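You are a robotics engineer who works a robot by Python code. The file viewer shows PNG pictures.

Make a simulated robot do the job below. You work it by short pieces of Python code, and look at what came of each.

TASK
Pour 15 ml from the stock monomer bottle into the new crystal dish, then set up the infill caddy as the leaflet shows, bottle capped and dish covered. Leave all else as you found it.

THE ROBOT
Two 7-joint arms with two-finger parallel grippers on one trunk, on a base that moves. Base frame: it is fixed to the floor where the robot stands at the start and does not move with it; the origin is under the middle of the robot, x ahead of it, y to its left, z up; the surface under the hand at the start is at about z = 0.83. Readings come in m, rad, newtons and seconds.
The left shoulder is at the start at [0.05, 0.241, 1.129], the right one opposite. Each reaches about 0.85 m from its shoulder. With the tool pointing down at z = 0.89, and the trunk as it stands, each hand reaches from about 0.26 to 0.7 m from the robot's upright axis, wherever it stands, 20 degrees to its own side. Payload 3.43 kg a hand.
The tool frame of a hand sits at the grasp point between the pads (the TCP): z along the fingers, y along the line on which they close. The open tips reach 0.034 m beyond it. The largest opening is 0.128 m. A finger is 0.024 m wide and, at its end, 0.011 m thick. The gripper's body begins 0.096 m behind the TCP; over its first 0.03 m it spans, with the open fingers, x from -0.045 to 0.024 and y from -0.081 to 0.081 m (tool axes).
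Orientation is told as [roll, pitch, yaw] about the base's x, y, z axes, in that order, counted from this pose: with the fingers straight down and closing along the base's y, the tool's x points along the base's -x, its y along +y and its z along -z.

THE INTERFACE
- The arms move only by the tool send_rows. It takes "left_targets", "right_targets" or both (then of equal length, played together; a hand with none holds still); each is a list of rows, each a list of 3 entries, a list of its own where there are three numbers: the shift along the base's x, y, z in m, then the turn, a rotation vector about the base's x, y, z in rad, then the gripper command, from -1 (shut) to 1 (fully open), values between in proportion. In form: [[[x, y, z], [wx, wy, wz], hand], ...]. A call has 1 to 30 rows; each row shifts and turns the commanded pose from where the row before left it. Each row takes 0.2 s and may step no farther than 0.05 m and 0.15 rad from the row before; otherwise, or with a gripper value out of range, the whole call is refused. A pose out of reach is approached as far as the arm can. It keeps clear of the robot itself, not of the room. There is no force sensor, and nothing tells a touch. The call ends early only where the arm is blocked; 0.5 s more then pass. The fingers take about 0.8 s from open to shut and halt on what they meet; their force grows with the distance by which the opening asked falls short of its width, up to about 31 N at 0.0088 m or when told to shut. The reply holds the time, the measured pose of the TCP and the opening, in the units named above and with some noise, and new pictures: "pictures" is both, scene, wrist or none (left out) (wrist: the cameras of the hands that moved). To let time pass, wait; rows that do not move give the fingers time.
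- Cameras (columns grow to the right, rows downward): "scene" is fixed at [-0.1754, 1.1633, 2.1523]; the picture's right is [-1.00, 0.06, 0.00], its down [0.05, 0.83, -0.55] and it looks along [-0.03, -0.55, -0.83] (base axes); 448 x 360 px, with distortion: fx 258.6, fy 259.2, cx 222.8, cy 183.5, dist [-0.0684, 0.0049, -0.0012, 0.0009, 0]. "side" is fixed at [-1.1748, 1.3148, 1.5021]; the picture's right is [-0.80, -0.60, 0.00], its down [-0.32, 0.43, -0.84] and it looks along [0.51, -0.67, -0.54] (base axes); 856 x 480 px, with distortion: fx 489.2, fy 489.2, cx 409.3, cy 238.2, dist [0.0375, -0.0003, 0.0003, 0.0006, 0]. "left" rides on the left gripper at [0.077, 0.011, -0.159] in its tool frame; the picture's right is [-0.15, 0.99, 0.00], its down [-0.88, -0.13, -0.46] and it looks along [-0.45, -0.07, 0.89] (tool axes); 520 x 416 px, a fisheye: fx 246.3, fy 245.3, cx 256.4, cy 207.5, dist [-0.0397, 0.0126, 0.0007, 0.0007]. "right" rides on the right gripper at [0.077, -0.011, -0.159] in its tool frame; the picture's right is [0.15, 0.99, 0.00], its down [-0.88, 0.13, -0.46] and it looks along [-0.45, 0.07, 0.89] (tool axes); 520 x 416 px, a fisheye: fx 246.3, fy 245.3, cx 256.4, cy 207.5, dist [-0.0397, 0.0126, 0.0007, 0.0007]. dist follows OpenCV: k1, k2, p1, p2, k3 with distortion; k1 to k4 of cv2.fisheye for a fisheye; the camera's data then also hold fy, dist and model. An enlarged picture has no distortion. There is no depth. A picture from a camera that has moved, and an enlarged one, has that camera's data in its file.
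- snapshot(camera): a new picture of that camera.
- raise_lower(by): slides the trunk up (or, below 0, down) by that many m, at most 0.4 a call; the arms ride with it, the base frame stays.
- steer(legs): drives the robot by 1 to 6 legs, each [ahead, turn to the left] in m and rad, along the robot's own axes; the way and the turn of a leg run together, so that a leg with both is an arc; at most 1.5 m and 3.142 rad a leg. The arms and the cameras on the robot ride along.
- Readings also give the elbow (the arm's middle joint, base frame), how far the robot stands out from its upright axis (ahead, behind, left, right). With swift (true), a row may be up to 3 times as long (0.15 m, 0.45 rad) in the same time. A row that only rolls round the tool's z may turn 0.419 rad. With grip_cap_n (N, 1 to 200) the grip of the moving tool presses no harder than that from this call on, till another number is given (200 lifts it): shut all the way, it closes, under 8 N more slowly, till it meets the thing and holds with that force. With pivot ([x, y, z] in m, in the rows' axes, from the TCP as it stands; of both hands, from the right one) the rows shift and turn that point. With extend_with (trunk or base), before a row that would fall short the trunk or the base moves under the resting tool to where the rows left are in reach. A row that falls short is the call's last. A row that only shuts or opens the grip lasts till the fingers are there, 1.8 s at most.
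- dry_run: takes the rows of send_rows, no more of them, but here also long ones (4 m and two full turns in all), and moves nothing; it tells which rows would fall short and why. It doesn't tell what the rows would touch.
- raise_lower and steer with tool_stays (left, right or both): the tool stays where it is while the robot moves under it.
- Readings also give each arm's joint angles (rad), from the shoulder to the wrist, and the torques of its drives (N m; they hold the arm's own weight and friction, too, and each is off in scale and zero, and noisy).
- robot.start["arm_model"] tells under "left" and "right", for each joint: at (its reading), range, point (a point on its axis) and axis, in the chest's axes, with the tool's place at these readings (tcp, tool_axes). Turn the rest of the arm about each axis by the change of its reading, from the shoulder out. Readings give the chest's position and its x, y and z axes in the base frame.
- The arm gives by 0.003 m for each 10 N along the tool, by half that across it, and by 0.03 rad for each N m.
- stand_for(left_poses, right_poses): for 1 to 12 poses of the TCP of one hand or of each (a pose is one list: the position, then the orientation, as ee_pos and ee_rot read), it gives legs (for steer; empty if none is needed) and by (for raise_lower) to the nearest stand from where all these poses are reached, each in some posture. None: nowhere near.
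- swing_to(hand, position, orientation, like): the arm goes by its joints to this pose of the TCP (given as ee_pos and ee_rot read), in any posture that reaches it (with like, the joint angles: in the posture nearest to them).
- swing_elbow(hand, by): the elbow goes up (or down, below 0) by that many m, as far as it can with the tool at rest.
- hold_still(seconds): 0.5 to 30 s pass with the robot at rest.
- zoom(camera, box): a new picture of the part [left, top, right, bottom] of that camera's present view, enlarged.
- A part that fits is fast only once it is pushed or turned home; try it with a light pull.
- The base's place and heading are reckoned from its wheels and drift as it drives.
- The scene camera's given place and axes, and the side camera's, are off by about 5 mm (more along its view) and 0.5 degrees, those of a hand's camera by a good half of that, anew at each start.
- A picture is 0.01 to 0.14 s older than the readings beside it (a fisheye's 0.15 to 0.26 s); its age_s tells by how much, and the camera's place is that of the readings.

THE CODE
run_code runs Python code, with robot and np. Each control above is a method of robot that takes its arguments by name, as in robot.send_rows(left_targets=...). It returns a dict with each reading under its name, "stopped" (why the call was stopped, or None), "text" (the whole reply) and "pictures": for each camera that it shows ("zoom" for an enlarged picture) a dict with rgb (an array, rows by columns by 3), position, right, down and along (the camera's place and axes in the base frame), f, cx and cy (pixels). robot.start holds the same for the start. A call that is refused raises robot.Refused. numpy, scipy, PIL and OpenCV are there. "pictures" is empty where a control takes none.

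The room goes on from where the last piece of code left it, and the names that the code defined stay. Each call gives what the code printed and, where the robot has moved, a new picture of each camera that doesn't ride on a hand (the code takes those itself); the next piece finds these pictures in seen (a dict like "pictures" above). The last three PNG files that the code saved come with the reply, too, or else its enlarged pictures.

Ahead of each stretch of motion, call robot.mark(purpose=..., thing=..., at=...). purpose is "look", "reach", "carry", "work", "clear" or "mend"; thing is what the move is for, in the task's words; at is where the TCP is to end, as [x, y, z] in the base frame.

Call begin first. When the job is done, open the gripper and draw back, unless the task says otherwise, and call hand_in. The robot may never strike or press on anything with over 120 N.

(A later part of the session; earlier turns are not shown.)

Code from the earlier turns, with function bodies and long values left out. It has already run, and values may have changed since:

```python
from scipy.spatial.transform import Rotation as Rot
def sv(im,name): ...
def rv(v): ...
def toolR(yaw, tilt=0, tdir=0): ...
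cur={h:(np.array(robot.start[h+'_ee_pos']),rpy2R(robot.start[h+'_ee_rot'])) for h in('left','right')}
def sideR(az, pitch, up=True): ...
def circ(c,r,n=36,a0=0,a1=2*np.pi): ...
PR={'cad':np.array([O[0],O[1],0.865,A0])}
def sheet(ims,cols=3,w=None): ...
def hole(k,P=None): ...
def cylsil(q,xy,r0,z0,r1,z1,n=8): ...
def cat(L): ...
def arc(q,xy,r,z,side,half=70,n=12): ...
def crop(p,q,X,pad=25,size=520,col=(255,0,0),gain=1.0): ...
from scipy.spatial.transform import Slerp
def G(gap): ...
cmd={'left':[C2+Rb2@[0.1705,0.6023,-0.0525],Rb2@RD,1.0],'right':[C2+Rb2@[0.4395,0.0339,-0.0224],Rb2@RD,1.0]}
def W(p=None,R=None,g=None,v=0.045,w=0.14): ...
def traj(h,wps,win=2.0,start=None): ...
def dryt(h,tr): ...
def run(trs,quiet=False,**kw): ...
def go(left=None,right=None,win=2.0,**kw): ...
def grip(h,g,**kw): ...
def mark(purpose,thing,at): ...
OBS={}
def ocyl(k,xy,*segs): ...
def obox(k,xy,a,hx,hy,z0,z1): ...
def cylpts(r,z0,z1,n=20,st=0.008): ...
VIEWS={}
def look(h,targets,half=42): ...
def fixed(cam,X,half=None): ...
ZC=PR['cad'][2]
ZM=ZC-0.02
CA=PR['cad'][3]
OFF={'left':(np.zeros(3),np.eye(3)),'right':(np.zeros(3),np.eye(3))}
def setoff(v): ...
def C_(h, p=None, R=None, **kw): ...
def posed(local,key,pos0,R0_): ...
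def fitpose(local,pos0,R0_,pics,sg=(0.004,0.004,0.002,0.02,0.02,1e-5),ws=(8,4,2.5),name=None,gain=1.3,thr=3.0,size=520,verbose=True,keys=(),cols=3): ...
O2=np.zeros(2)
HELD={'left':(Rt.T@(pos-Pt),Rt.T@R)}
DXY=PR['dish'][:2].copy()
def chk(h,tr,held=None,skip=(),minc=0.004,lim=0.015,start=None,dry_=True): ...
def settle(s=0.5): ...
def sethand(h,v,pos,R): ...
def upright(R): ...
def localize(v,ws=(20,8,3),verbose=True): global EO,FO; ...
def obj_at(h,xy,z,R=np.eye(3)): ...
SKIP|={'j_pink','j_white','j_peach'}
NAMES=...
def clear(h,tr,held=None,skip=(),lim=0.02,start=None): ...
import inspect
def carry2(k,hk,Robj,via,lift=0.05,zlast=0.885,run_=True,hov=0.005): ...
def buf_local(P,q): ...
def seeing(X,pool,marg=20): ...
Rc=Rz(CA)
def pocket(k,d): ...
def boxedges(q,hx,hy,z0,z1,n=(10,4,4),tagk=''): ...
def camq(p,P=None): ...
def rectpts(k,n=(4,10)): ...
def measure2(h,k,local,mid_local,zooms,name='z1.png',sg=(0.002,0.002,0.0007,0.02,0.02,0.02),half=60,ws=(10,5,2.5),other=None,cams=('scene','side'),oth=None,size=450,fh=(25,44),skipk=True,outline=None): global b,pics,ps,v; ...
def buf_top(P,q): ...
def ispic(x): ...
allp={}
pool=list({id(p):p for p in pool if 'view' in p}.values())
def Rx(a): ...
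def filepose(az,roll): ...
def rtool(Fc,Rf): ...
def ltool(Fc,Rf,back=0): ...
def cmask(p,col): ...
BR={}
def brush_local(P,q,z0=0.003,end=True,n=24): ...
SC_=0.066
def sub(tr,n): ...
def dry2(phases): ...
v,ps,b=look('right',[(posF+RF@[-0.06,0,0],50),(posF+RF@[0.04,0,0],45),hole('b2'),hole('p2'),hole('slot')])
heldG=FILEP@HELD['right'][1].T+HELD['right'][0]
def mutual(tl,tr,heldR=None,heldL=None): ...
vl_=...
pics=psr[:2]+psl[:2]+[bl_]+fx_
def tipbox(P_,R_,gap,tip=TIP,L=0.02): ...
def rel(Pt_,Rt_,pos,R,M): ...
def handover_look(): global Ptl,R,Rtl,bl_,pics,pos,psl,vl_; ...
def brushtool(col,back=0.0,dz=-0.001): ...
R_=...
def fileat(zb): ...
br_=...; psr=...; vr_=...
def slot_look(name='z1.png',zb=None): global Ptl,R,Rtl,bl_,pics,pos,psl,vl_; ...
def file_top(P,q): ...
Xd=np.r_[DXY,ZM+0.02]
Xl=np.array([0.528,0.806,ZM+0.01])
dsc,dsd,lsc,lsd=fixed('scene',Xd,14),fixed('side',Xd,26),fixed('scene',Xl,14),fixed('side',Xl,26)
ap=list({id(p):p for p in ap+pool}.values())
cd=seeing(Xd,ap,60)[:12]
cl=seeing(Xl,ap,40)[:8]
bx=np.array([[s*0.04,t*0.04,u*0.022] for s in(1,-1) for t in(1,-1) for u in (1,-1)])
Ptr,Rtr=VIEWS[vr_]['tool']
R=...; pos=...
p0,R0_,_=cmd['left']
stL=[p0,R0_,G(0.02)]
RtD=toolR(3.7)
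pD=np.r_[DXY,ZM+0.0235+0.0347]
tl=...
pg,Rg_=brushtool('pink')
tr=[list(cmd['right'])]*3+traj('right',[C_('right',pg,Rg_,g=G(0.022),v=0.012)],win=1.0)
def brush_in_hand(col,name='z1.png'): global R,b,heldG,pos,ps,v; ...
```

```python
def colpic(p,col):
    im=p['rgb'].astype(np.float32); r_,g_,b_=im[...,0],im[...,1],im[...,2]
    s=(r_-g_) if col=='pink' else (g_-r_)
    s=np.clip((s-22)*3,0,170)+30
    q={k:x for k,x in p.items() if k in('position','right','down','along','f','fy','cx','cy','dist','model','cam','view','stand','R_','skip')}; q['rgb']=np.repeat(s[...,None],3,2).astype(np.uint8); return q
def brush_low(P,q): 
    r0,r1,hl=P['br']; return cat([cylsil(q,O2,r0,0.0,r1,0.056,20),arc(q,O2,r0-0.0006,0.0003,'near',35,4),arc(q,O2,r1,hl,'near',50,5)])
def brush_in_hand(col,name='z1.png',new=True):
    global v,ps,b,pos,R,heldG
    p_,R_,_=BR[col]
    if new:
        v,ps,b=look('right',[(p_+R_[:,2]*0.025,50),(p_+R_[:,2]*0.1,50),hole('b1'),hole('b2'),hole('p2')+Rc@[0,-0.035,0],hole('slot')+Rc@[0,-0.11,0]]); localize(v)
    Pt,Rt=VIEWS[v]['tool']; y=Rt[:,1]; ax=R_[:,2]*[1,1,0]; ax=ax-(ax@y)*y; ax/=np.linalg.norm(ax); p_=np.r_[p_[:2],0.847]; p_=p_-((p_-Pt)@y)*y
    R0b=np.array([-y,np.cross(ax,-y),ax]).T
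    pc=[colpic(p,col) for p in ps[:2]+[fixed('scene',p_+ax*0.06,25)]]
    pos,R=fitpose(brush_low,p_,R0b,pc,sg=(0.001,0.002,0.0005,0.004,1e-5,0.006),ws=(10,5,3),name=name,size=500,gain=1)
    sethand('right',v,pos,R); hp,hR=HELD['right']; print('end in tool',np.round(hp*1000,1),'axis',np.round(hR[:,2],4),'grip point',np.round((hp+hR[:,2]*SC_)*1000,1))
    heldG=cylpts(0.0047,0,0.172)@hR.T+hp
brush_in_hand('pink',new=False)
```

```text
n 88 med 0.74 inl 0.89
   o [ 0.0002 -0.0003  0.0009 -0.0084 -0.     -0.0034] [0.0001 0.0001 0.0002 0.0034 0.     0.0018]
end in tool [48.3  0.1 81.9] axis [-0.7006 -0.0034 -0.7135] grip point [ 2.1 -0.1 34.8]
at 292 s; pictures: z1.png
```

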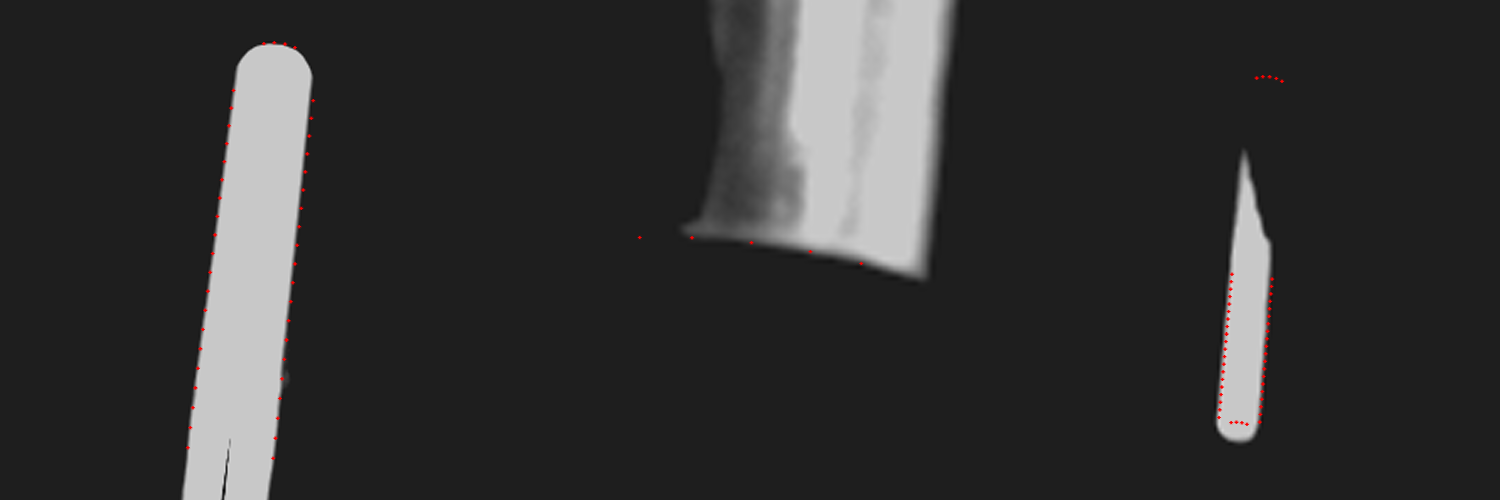

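```python
def brush_pose(azf):
    # tool orientation with the held brush upright and the fingers pointing to azimuth azf
    hp,hR=HELD['right']; R_=sideR(azf,45,up=False); a_=np.cross(R_@hR[:,2],[0,0,1.]); return rv(a_)@R_@hR
def brush_carry(col,hk,azf=72,run_=True,mid=(0.5,0.07)):
    hp,hR=HELD['right']; p0,R0_,_=cmd['right']; Ro=brush_pose(azf); H=hole(hk)
    pe,Re=obj_at('right',H,ZC+0.005,Ro); ph,_=obj_at('right',H,ZC+0.03,Ro)
    Rm=Slerp([0,1],Rot.from_matrix(np.array([R0_,Re])))(0.55).as_matrix(); gm=np.r_[mid,0.94]-0.035*Rm[:,2]
    tr=traj('right',[W(p0+[0,0,0.022],v=0.015),C_('right',gm,Rm,w=0.145),C_('right',ph,Re,w=0.145),C_('right',pe,v=0.012)])
    chk('right',tr,heldG,skip=('held:matR','held:bench','br_'+col,'held:bar0','held:bar1'),minc=0.002,lim=0.03)
    if run_: mark('carry',NAMES[col+'b'],obj_at('right',H,ZM,Ro)[0]); run({'right':tr}); settle(); OBS.pop('br_'+col)
    return tr
OFF['right']=(np.array([0.0025,0.0004,-0.0015]),rv(np.array([0,0.003,-0.001])))
tr=brush_carry('pink','b1',run_=False)
print(np.round([ (p+R_@HELD['right'][0]) for p,R_,_ in tr[::2]],3))
```

```text
rows 25 clear {'hand:bench': (14.1, 0), 'hand:matR': (6.1, 0), 'hand:br_green': (27.4, 0), 'hand:bar0': (18.9, 0), 'hand:bar1': (20.5, 0), 'held:caddy': (5.0, 24)} | every row is in reach
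[[0.474 0.042 0.853]
 [0.471 0.047 0.873]
 [0.461 0.06  0.882]
 [0.453 0.072 0.887]
 [0.449 0.081 0.892]
 [0.449 0.089 0.895]
 [0.452 0.097 0.898]
 [0.456 0.109 0.893]
 [0.461 0.123 0.888]
 [0.47  0.139 0.885]
 [0.48  0.158 0.885]
 [0.485 0.168 0.873]
 [0.485 0.168 0.861]]
at 292 s; pictures: scene, side
```

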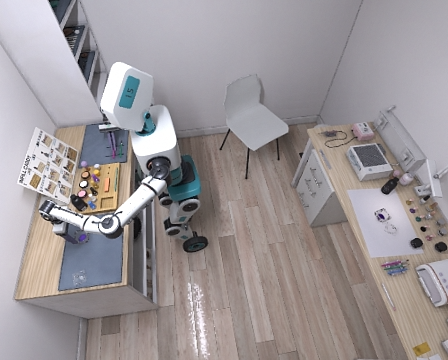

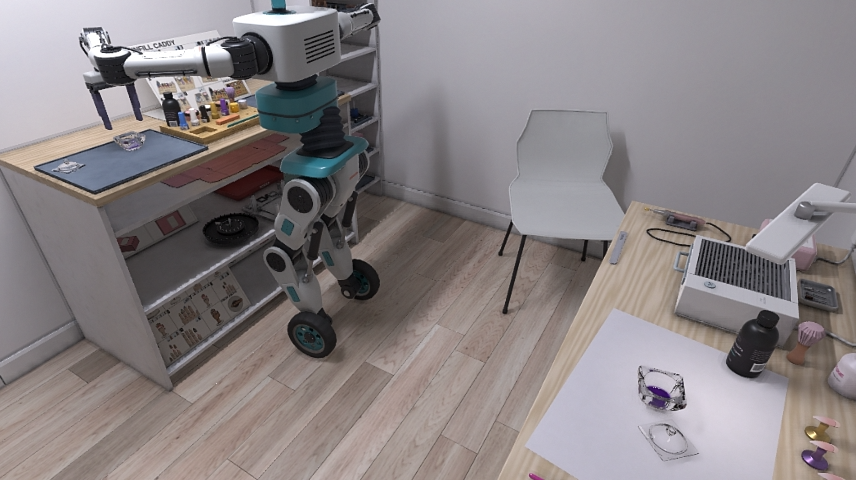

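```python
tr=brush_carry('pink','b1')
def brush_vis(z0):
    def f(P,q):
        r0,r1,hl=P['br']; L=[cylsil(q,O2,r0,z0,r1,0.052,16),cylsil(q,O2,r0,0.092,r1,hl,8),arc(q,O2,r1,hl,'near',50,5)]
        if z0<0.01: L.append(arc(q,O2,r0-0.0009,0.0004,'near',45,5))
        return cat(L)
    return f
def brush_look(col,hk,z0=0.003,name='z1.png',sg=(0.002,0.002,0.0015,0.02,0.02,1e-5)):
    global v,ps,b,pos,R,pics
    H=hole(hk); sk=set(SKIP); SKIP.add(hk); oth='b2' if hk=='b1' else None
    v,ps,b=look('right',[(H+[0,0,0.012],42),H+Rc@[-0.05,-0.03,0],H+Rc@[0.03,-0.055,0],hole('b2')+Rc@[0,-0.03,0],H+Rc@[-0.055,0.06,0]]); Pt,Rt=localize(v); SKIP.clear(); SKIP.update(sk)
    pics=[ps[0],fixed('side',H+[0,0,0.05],60),fixed('scene',H+[0,0,0.04],25)]
    hp,hR=HELD['right']; pos0=Pt+Rt@hp; loc=brush_vis(z0)
    pos,R=fitpose(loc,pos0,Rt@hR,[colpic(p,col) for p in pics],sg=sg,ws=(10,5,3),verbose=False)
    fn=posed(loc,'o',pos0,Rt@hR); ims=[]
    for p in pics: ims.append(crop(p,camq(p),np.vstack([fn(PR,camq(p))[0],circ(H,0.0056,16)[0]]),10,600,gain=1.2))
    for p in [ps[0],fixed('side',H,20),fixed('scene',H,10)]:
        X=fn(PR,camq(p))[0]; X=X[X[:,2]<ZC+0.016]; ims.append(crop(p,camq(p),np.vstack([X,circ(H,0.0056,16)[0]]),14,600,gain=1.2))
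    sv(sheet(ims,3),name); print('predicted',np.round((pos0-H)*1000,2),'fitted',np.round((pos-H)*1000,2),'axis',np.round(R[:,2],4))
brush_look('pink','b1')
```

```text
rows 25 clear {'hand:bench': (14.1, 0), 'hand:matR': (6.1, 0), 'hand:br_green': (27.4, 0), 'hand:bar0': (18.9, 0), 'hand:bar1': (20.5, 0), 'held:caddy': (5.0, 24)} | every row is in reach
t 297.0 right pos [0.4797 0.1467 0.9517] err mm [ 2.4  0.6 -1.7] mrad [0.1 4.3 1.2] gap 0.0085 
   q [1.108, 1.36, -1.311, 2.429, 1.319, -0.744, 0.059] tau [7.14, 3.53, 5.86, 0.5, -0.09, 0.84, -0.22] chest z 1.1743
r79 n 64 med 0.23 view corr [ 0.1  1.4 -0.7 -0.5 -3.4 -1.6] | tool-cmd mm [ 3.13 -2.23 -3.12] mrad [-2.4  3.8  0. ]
predicted [ 0.53 -2.85  3.32] fitted [ 0.76 -2.81  3.43] axis [-0.0009  0.014   0.9999]
at 297 s; pictures: scene, side, z1.png
```

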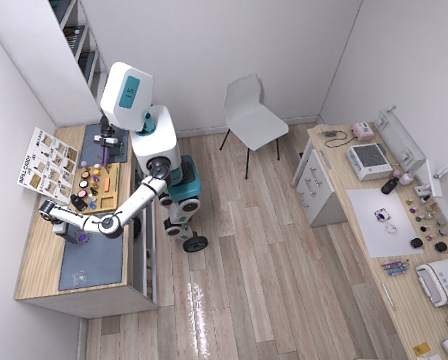

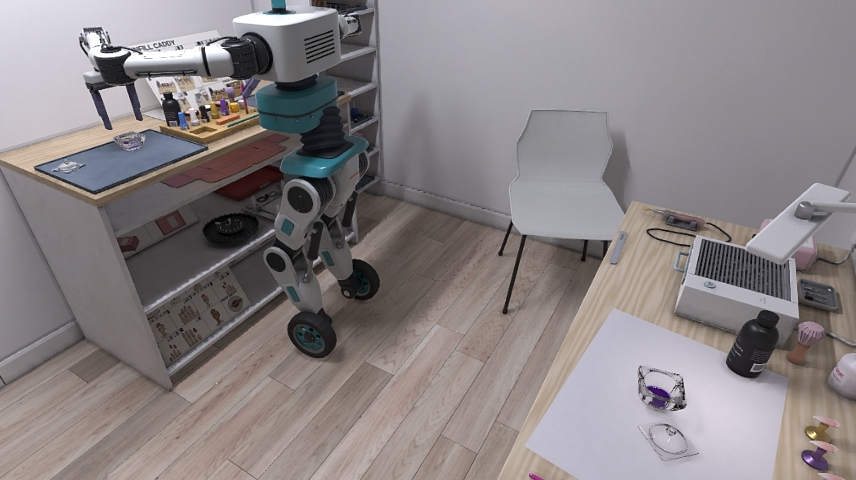

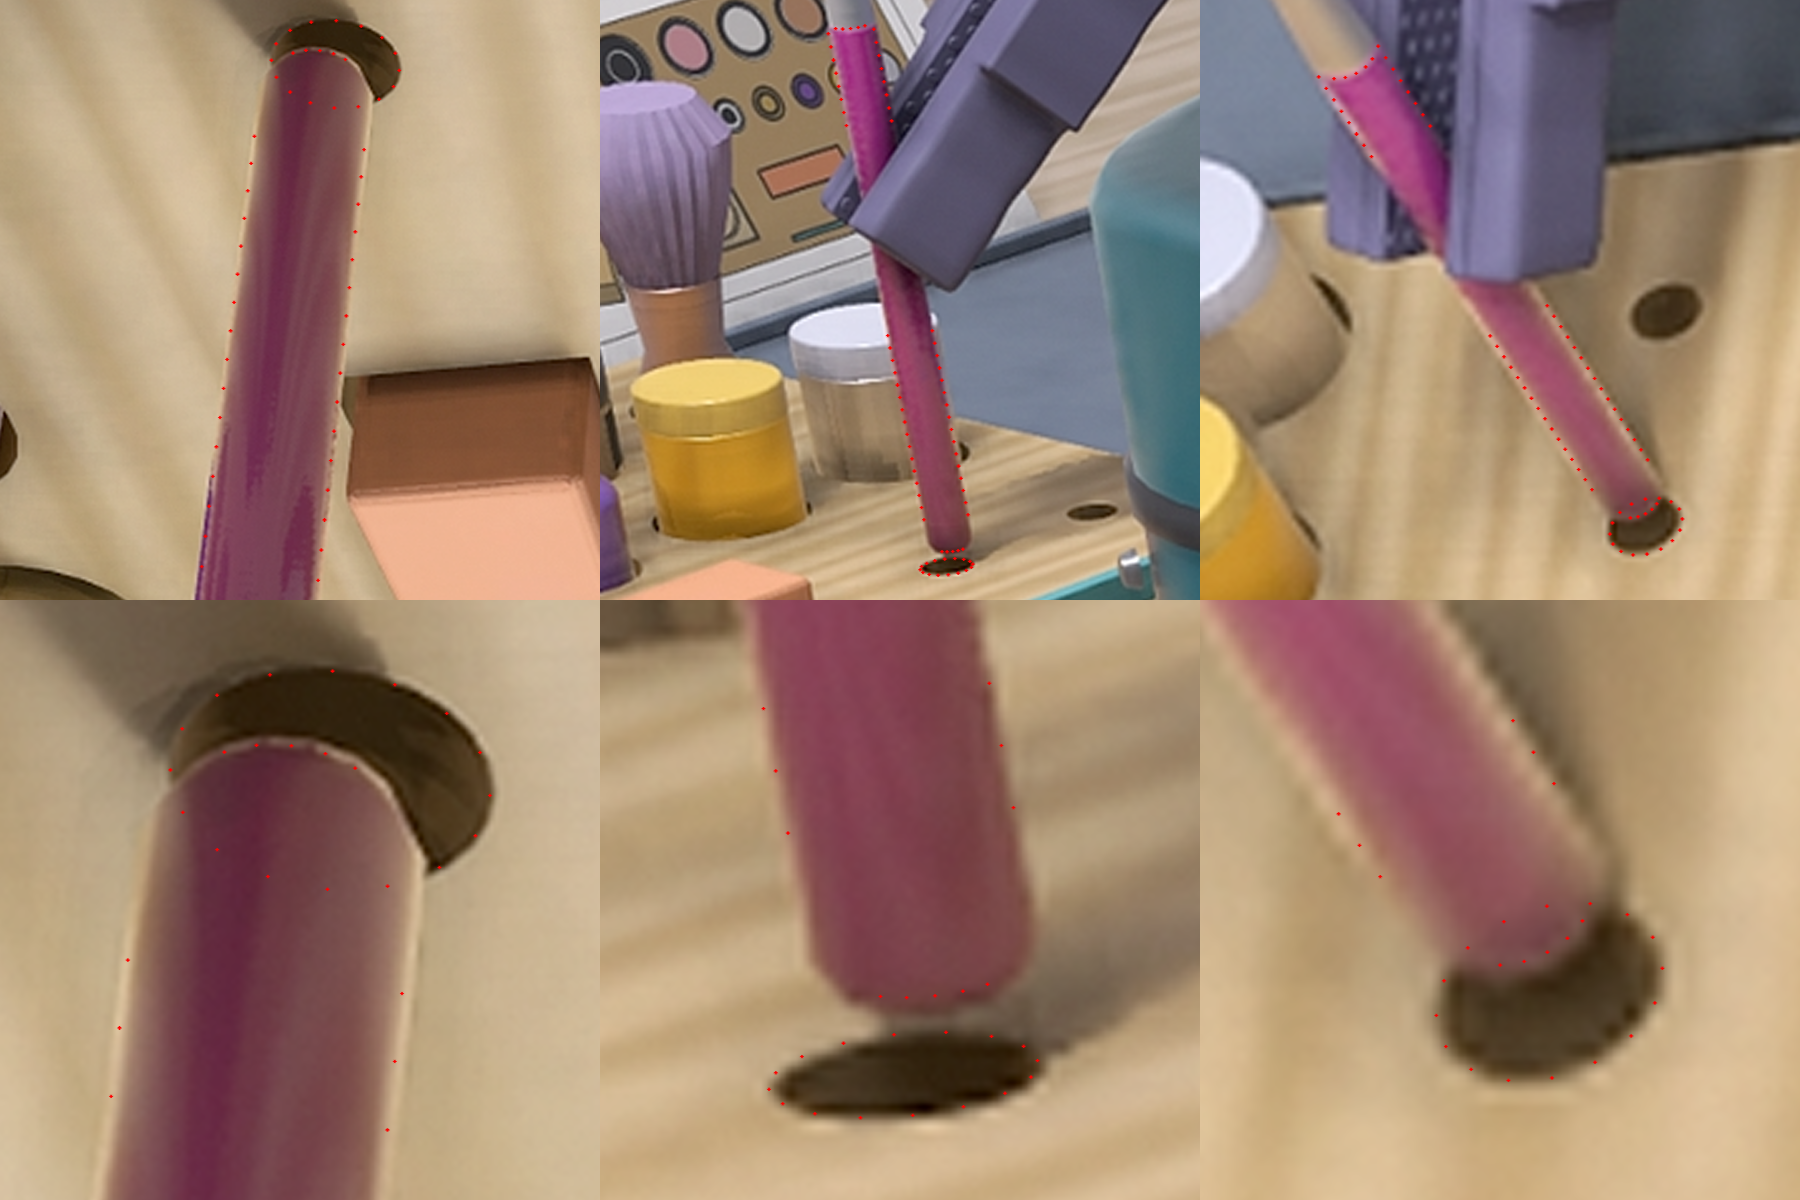

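```python
sethand('right',v,pos,R); H=hole('b1')
go(right=[C_('right',*obj_at('right',H,ZC+0.002,upright(R)),v=0.003)],win=1.0); settle(); brush_look('pink','b1')
```

```text
t 298.0 right pos [0.4799 0.148  0.9487] err mm [ 3.3  0.4 -3. ] mrad [-8.4  3.8  0.3] gap 0.0085 
   q [1.101, 1.358, -1.314, 2.429, 1.307, -0.731, 0.066] tau [6.35, 4.05, 5.59, 0.22, -0.01, 0.96, -0.3] chest z 1.1743
r80 n 63 med 0.17 view corr [-1.6  0.2 -0.8  1.  -3.1 -1.5] | tool-cmd mm [ 2.82 -1.8  -2.99] mrad [-6.9  3.5 -0.1]
predicted [-0.27  0.03  2.03] fitted [-0.43 -0.01  1.96] axis [0.0048 0.0001 1.    ]
at 299 s; pictures: scene, side, z1.png
```

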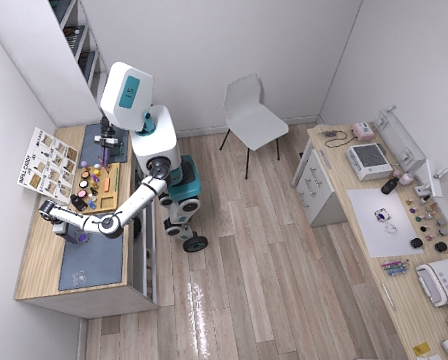

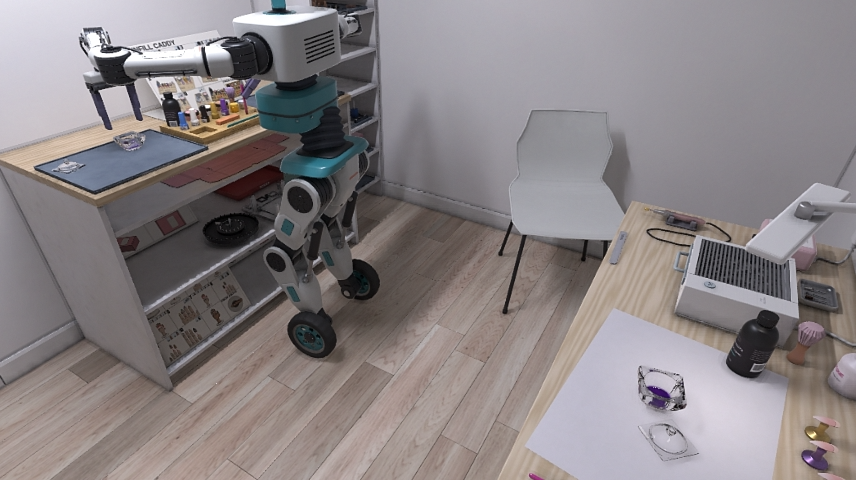

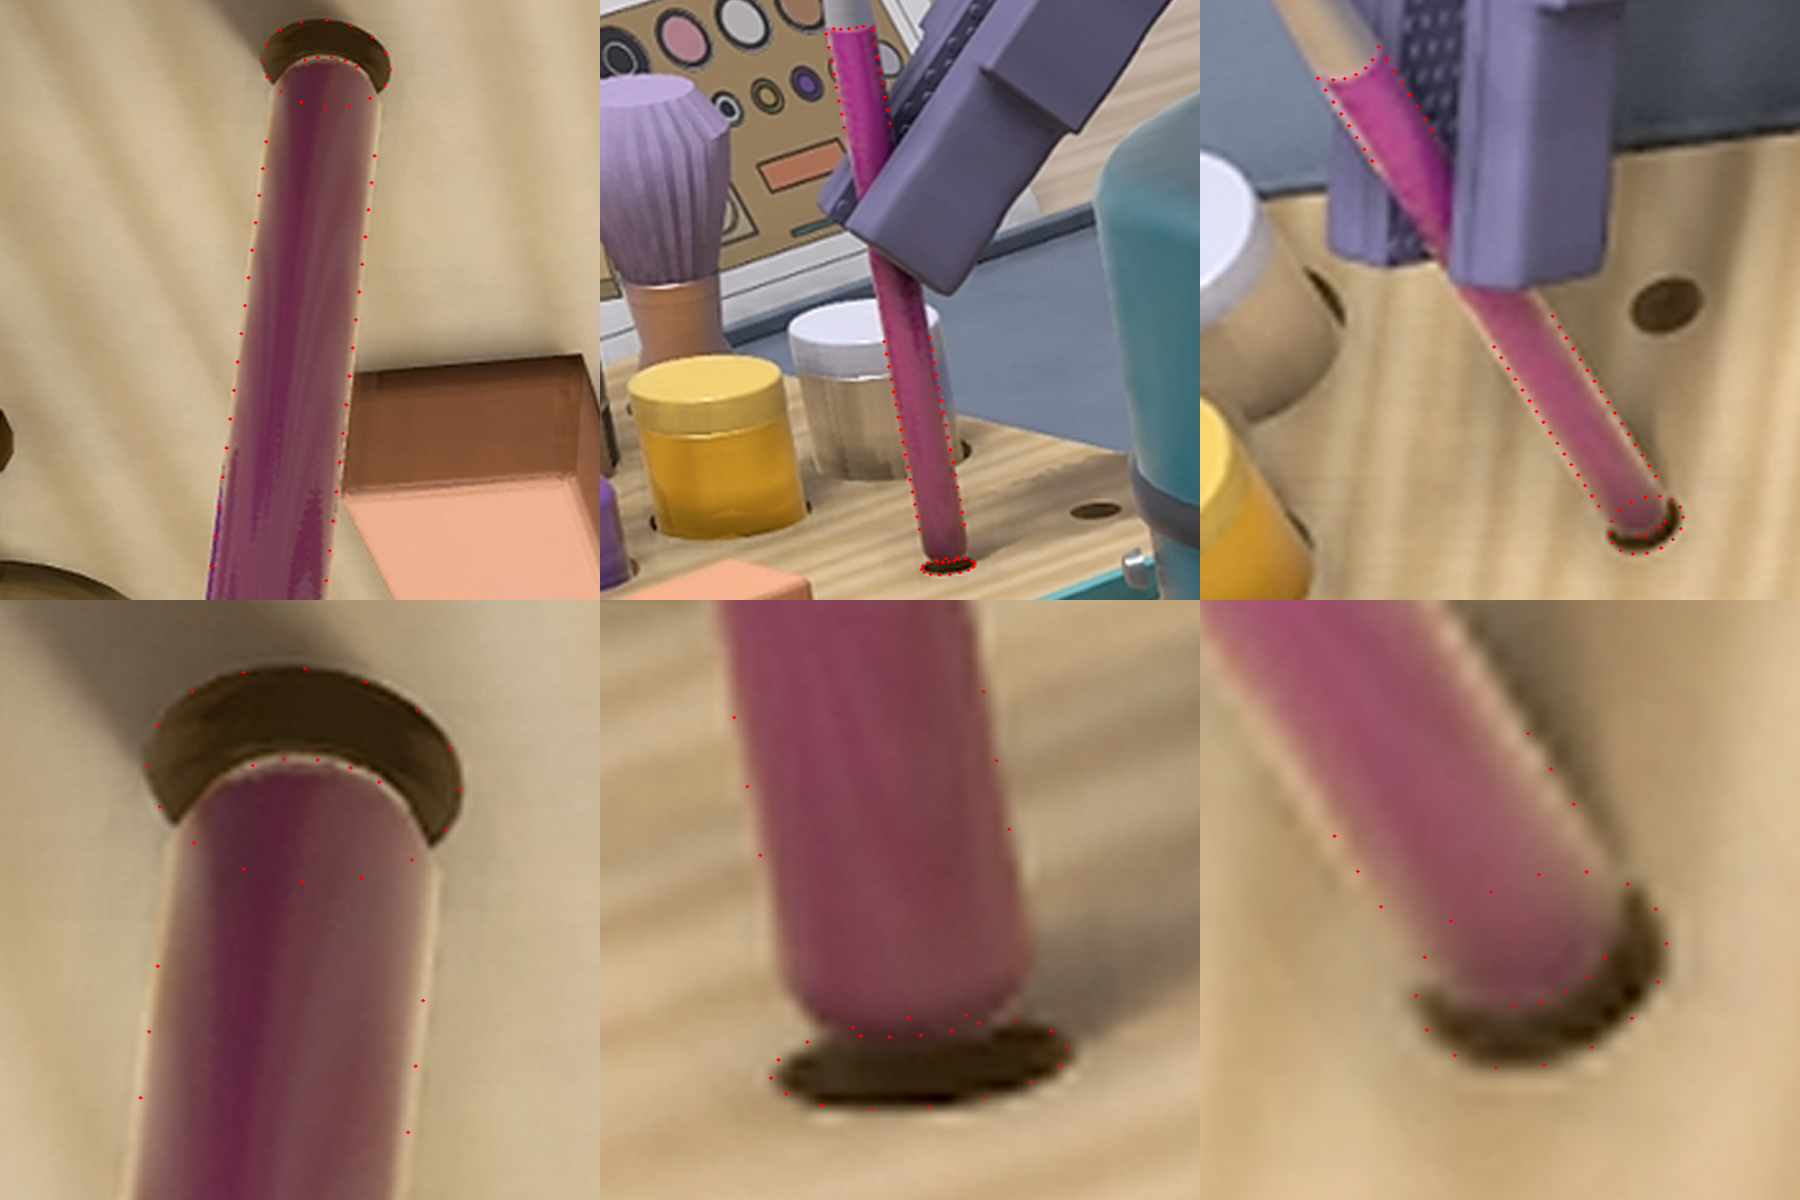

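```python
def brush_down(col,hk):
    sethand('right',v,pos,R); H=hole(hk); z0_=cur['right'][0][2]; p0=cmd['right'][0]; dxy=np.r_[0.5*(H-pos)[:2],0]; h0=pos[2]-ZC
    go(right=[W(p0+dxy+[0,0,-h0-0.005],v=0.005)],win=0.6); moved=z0_-cur['right'][0][2]; print('moved',moved,'of',h0+0.005)
    if moved>h0+0.002: go(right=[W(p0+dxy+[0,0,-h0-0.0198],v=0.008)],win=1.0)
    settle(); brush_look(col,hk,z0=0.023,sg=(0.0015,0.0015,0.002,0.02,0.02,1e-5))
brush_down('pink','b1')
```

```text
t 299.3 right pos [0.4808 0.1479 0.9431] err mm [ 4.   0.3 -1.6] mrad [-1.   0.7 -0.4] gap 0.0085 
   q [1.079, 1.358, -1.326, 2.423, 1.281, -0.703, 0.063] tau [7.14, 3.3, 5.64, 1.16, -0.05, 0.93, -0.16] chest z 1.1743
moved 0.005699999999999927 of 0.006964936176269139
t 300.4 right pos [0.4799 0.1487 0.929 ] err mm [ 3.1  1.1 -0.9] mrad [-4.1  1.  -0.1] gap 0.0085 
   q [1.045, 1.346, -1.346, 2.409, 1.229, -0.679, 0.07] tau [6.7, 3.93, 5.64, 1.56, 0.12, 1.36, -0.25] chest z 1.1743
r81 n 66 med 0.22 view corr [-0.9  0.9  0.2  0.1 -4.1 -2.1] | tool-cmd mm [ 3.11 -1.79 -3.21] mrad [-1.   1.8 -0.2]
predicted [  0.23   0.53 -19.87] fitted [  0.2    0.43 -19.74] axis [ 0.0022 -0.0042  1.    ]
at 301 s; pictures: scene, side, z1.png
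```

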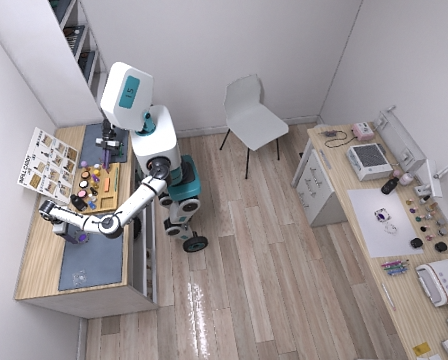

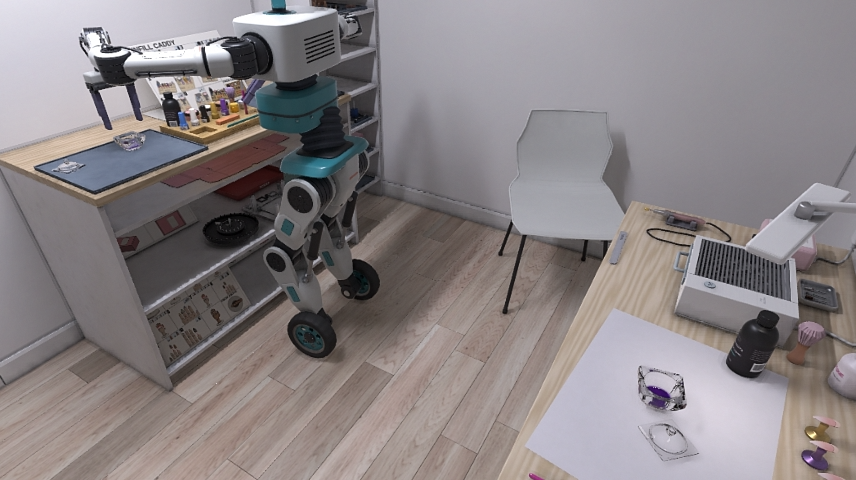

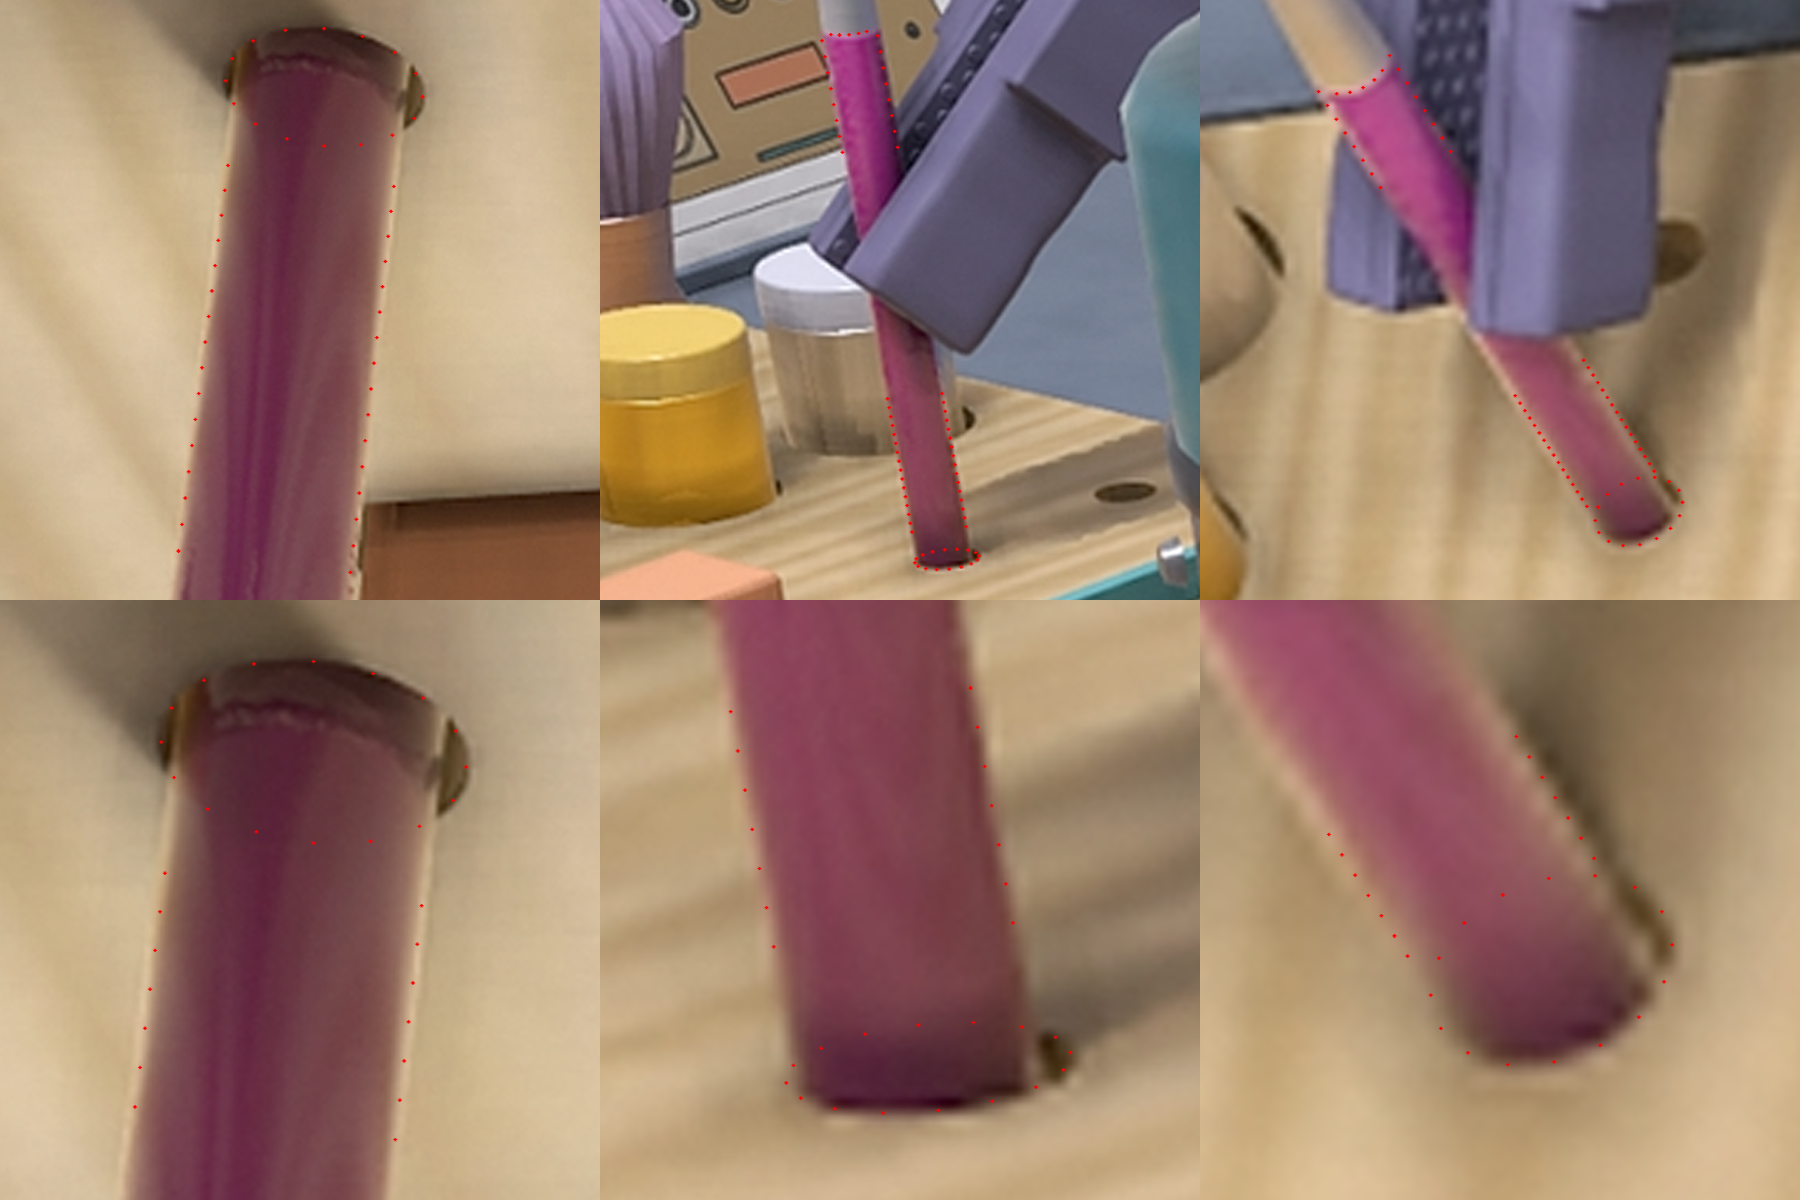

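```python
setoff(v); OFFBR=OFF['right']; SKIP.add('b1'); ocyl('pinkb',hole('b1'),(0.0056,ZM,ZM+0.03),(0.008,ZM+0.03,ZM+0.08),(0.018,ZM+0.08,ZM+0.175))
p0,R0_,_=cmd['right']; st=[p0,R0_,G(0.028)]
OFF['right']=(np.array([0.003,0.0004,-0.0015]),rv(np.array([0.001,0.002,-0.004])))
BR['green']=(BR['green'][0]+[-0.0004,0,0],BR['green'][1],BR['green'][2])
pg,Rg_=brushtool('green',0.02); Rm=Slerp([0,1],Rot.from_matrix(np.array([R0_,Rg_])))(0.5).as_matrix()
tr=traj('right',[W(p0-0.03*R0_[:,2]+[0,-0.012,-0.005],v=0.02),W([0.49,0.0,0.94],Rm,w=0.145),C_('right',*brushtool('green',0.045),w=0.145),C_('right',pg,Rg_,v=0.02)],start=st)
chk('right',tr,start=st,minc=0.002,lim=0.03)
mark('clear','pink acrylic brush',p0-0.03*R0_[:,2]); grip('right',G(0.028),quiet=True)
mark('reach','green liner brush',brushtool('green')[0]); run({'right':tr}); settle()
p_,R_,_=BR['green']; v,ps,b=look('right',[(p_+R_[:,2]*0.025,50),(p_+R_[:,2]*0.1,50),hole('b2'),hole('p2')+Rc@[0,-0.035,0],hole('slot')+Rc@[0,-0.11,0],hole('b2')+Rc@[0,-0.03,0]]); Pt,Rt=localize(v); setoff(v)
pos,R=fitpose(brush_local,p_,R_,[colpic(p,'green') for p in ps[:2]],sg=(0.003,0.003,0.0007,0.004,1e-5,0.02),ws=(14,6,3),name='z1.png',size=500,gain=1)
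print(pos-p_,R[:,2]); sv(b['rgb'],'z2.png')
```

```text
rows 25 clear {'hand:pinkb': (-4.5, 1), 'hand:br_green': (9.0, 24), 'hand:bar1': (18.3, 23), 'hand:matR': (18.3, 24), 'hand:bench': (26.3, 24)} | every row is in reach
Traceback (most recent call last):
  File "code148", line 7, in <module>
    chk('right',tr,start=st,minc=0.002,lim=0.03)
    ~~~^^^^^^^^^^^^^^^^^^^^^^^^^^^^^^^^^^^^^^^^^
  File "code51", line 4, in chk
    assert all(v[0]>=minc*1000 for v in c.values()),'too close'; assert t.startswith('every'),'reach'
           ~~~^^^^^^^^^^^^^^^^^^^^^^^^^^^^^^^^^^^^^
AssertionError: too close
at 301 s; pictures: scene, side
```

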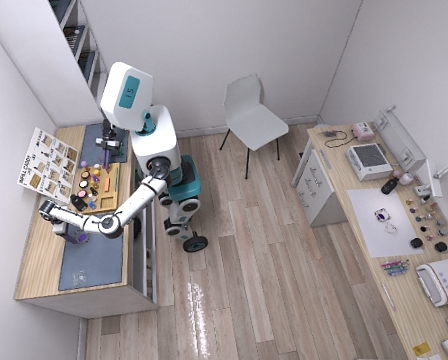

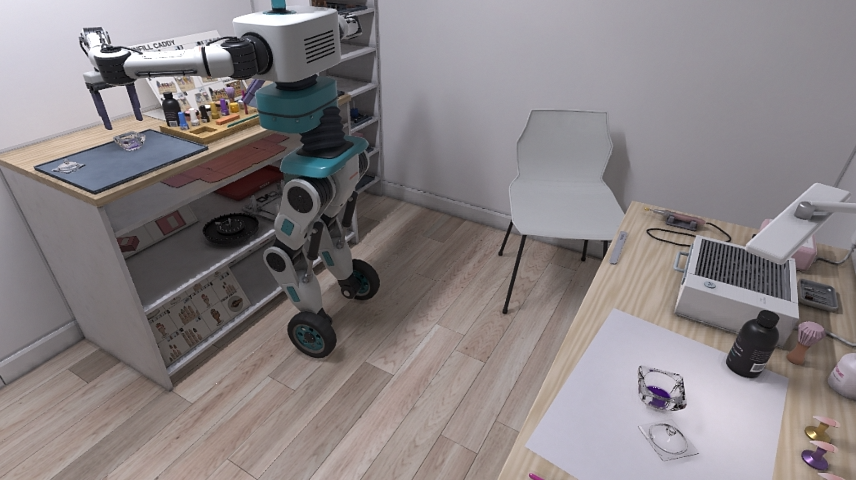

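```python
def brushobs(k,xy): ocyl(k,xy,*[(0.0056+0.09*max(0,z-0.01),ZM+z-0.02,ZM+z) for z in np.arange(0.02,0.181,0.02)])
brushobs('pinkb',hole('b1'))
st=[p0,R0_,G(0.032)]; dh=R0_[:,2]*[1,1,0]; dh/=np.linalg.norm(dh)
tr=traj('right',[W(p0-0.035*dh+[0,0,0.005],v=0.02),W([0.49,0.0,0.935],Rm,w=0.145),C_('right',*brushtool('green',0.045),g=G(0.026),w=0.145),C_('right',pg,Rg_,v=0.02)],start=st)
chk('right',tr,start=st,minc=0.001,lim=0.03)
mark('clear','pink acrylic brush',p0-0.035*dh); grip('right',G(0.032),quiet=True)
mark('reach','green liner brush',brushtool('green')[0]); run({'right':tr}); settle()
p_,R_,_=BR['green']; v,ps,b=look('right',[(p_+R_[:,2]*0.025,50),(p_+R_[:,2]*0.1,50),hole('b2'),hole('p2')+Rc@[0,-0.035,0],hole('slot')+Rc@[0,-0.11,0],hole('b2')+Rc@[0,-0.03,0]]); Pt,Rt=localize(v); setoff(v)
pos,R=fitpose(brush_local,p_,R_,[colpic(p,'green') for p in ps[:2]],sg=(0.003,0.003,0.0007,0.004,1e-5,0.02),ws=(14,6,3),name='z1.png',size=500,gain=1)
print(pos-p_,R[:,2]); sv(b['rgb'],'z2.png')
```

```text
rows 25 clear {'hand:pinkb': (1.7, 0), 'hand:br_green': (8.0, 24), 'hand:bar1': (18.3, 23), 'hand:matR': (18.3, 24), 'hand:bench': (26.3, 24)} | every row is in reach
t 307.0 right pos [ 0.4435 -0.0651  0.8869] err mm [ 3.6  3.3 -0.5] mrad [ 5.6  1.7 -2.4] gap 0.0268 
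   q [0.92, 1.806, -1.445, 1.993, 2.428, -0.965, 1.4] tau [3.29, 7.43, 5.38, -0.13, 0.56, 0.03, -0.27] chest z 1.1701
r82 n 76 med 0.18 view corr [ 0.2  2.6 -1.2  0.2 -3.4 -0.8] | tool-cmd mm [ 2.89  0.75 -2.2 ] mrad [ 2.9  1.5 -3.5]
n 70 med 0.60 inl 0.83
   o [ 0.0001 -0.0001  0.0001  0.0051  0.     -0.0003] [0.0001 0.0002 0.0002 0.0036 0.     0.001 ]
[ 0.0001 -0.0001  0.0001] [ 0.0914 -0.9958 -0.0003]
at 307 s; pictures: scene, side, z1.png, z2.png
```

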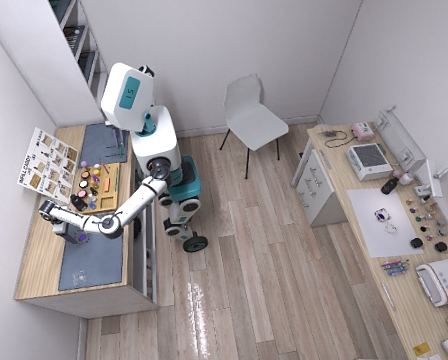

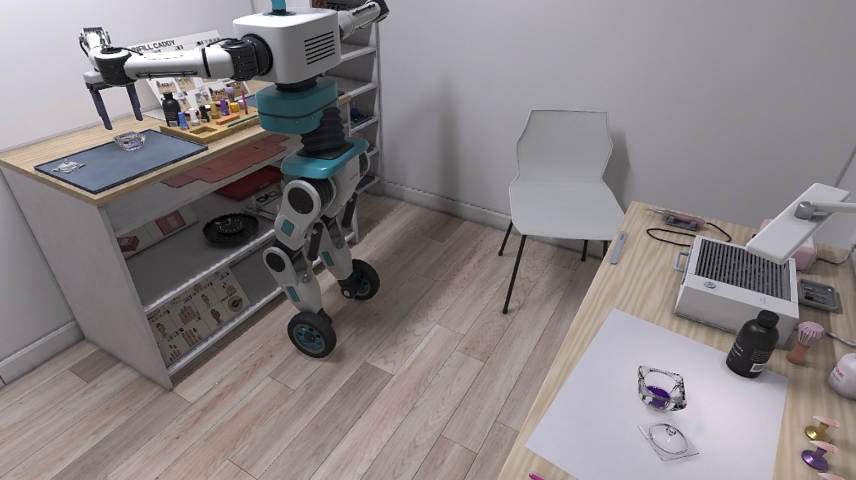

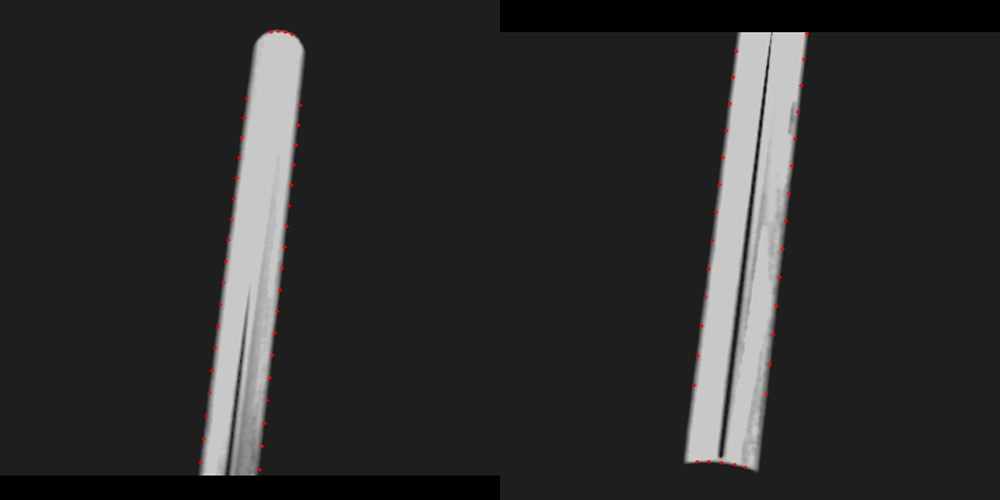

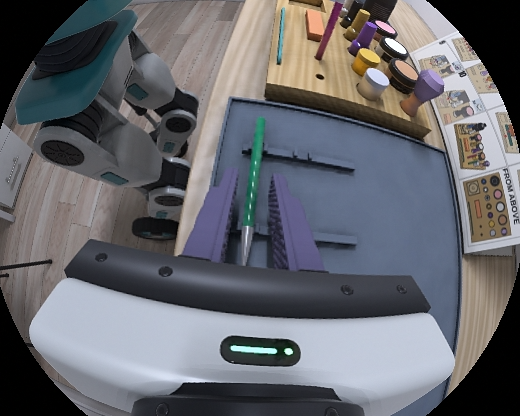

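```python
BR['green']=(np.r_[pos[:2],0.847],R,PR['br'].copy()); OFF['right']=(OFF['right'][0]+[0.0004,-0.0003,0.0002],OFF['right'][1])
pg,Rg_=brushtool('green'); go(right=[C_('right',pg,Rg_,g=G(0.02),v=0.012)],win=1.0); grip('right',-1,grip_cap_n=25); settle()
brush_in_hand('green')
OFF['right']=(np.array([0.003,-0.0016,-0.003]),rv(np.array([-0.002,0.003,0.0])))
for azf in (72,78,84):
    try: tr=brush_carry('green','b2',azf=azf,run_=False,mid=(0.49,0.04))
    except AssertionError as e_: print(azf,e_)
```

```text
t 308.4 right pos [ 0.4413 -0.0511  0.8724] err mm [ 2.9  3.3 -1.3] mrad [ 7.6  1.2 -1.9] gap 0.0199 
   q [0.901, 1.772, -1.464, 2.009, 2.407, -0.904, 1.41] tau [3.06, 7.69, 5.09, 0.42, 0.55, 0.01, -0.28] chest z 1.1701
t 309.1 right pos [ 0.4412 -0.0511  0.8723] err mm [ 2.8  3.3 -1.4] mrad [ 7.6  1.2 -1.9] gap 0.0091 
   q [0.901, 1.772, -1.464, 2.009, 2.407, -0.904, 1.412] tau [3.21, 7.11, 5.33, 0.03, 0.63, -0.11, -0.21] chest z 1.1701
r83 n 83 med 0.10 view corr [ 0.4  0.5 -1.9  1.2 -2.9 -0.9] | tool-cmd mm [ 3.07 -0.17 -3.  ] mrad [ 5.2  3.  -3.2]
n 91 med 0.63 inl 0.63
   o [ 0.0003 -0.0002  0.0002 -0.0047 -0.     -0.0052] [0.0001 0.0001 0.0002 0.0034 0.     0.0019]
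end in tool [48.4  0.3 81.9] axis [-0.702  -0.0052 -0.7121] grip point [ 2.1 -0.  34.9]
rows 25 clear {'hand:bench': (13.2, 0), 'hand:matR': (5.2, 0), 'hand:bar0': (21.4, 0), 'hand:bar1': (17.6, 0), 'held:caddy': (5.0, 24), 'hand:pinkb': (14.0, 22), 'held:pinkb': (17.5, 22)} | every row is in reach
rows 26 clear {'hand:bench': (13.1, 0), 'hand:matR': (5.1, 0), 'hand:bar0': (21.4, 0), 'hand:bar1': (17.5, 0), 'held:caddy': (5.0, 25), 'hand:pinkb': (15.1, 23), 'held:pinkb': (17.5, 23)} | every row is in reach
rows 26 clear {'hand:bench': (13.2, 0), 'hand:matR': (5.2, 0), 'hand:bar0': (21.4, 0), 'hand:bar1': (17.6, 0), 'held:caddy': (5.0, 25), 'hand:pinkb': (16.3, 23), 'held:pinkb': (17.5, 23)} | every row is in reach
at 310 s; pictures: scene, side, z1.png
```

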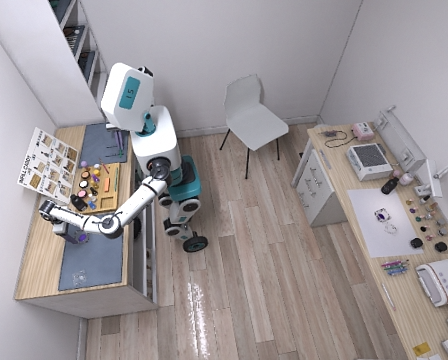

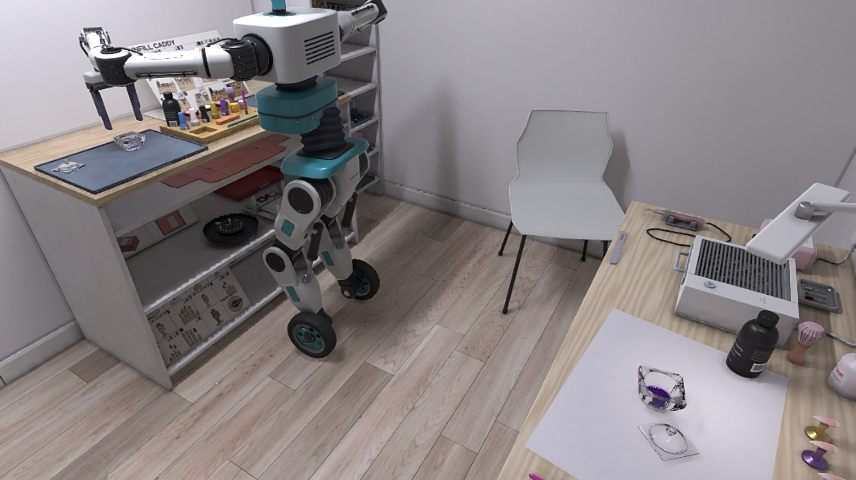

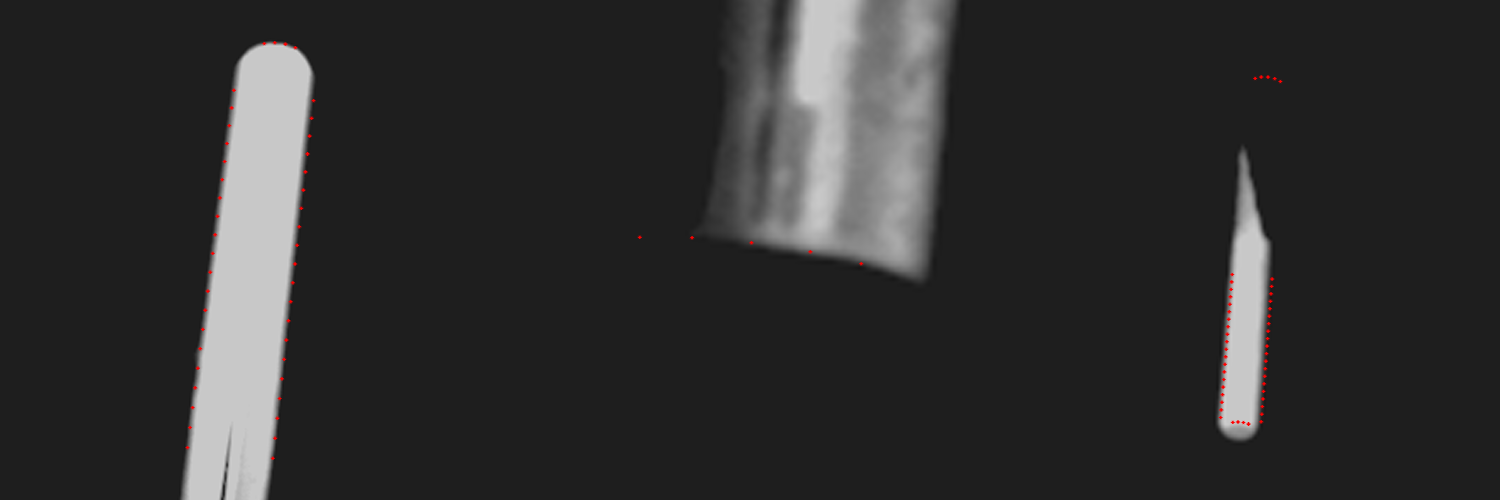

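```python
tr=brush_carry('green','b2',azf=78,mid=(0.49,0.04)); brush_look('green','b2')
```

```text
rows 26 clear {'hand:bench': (13.1, 0), 'hand:matR': (5.1, 0), 'hand:bar0': (21.4, 0), 'hand:bar1': (17.5, 0), 'held:caddy': (5.0, 25), 'hand:pinkb': (15.1, 23), 'held:pinkb': (17.5, 23)} | every row is in reach
t 315.2 right pos [0.4865 0.1063 0.9544] err mm [ 3.4  1.8 -0.5] mrad [-1.7  5.4 -5.2] gap 0.0083 
   q [1.037, 1.497, -1.234, 2.349, 1.686, -0.714, -0.407] tau [6.07, 4.83, 5.83, 0.37, 0.17, 0.85, -0.21] chest z 1.1752
r84 n 10 med 0.21 view corr [-1.   0.6 -9.4 -1.7 -0.1  0.2] | tool-cmd mm [ 2.93  1.49 -1.06] mrad [-1.9  5.2 -8. ]
predicted [-0.09  3.06  6.93] fitted [-3.89  0.5   5.13] axis [ 0.0305 -0.001   0.9995]
at 316 s; pictures: scene, side, z1.png
```

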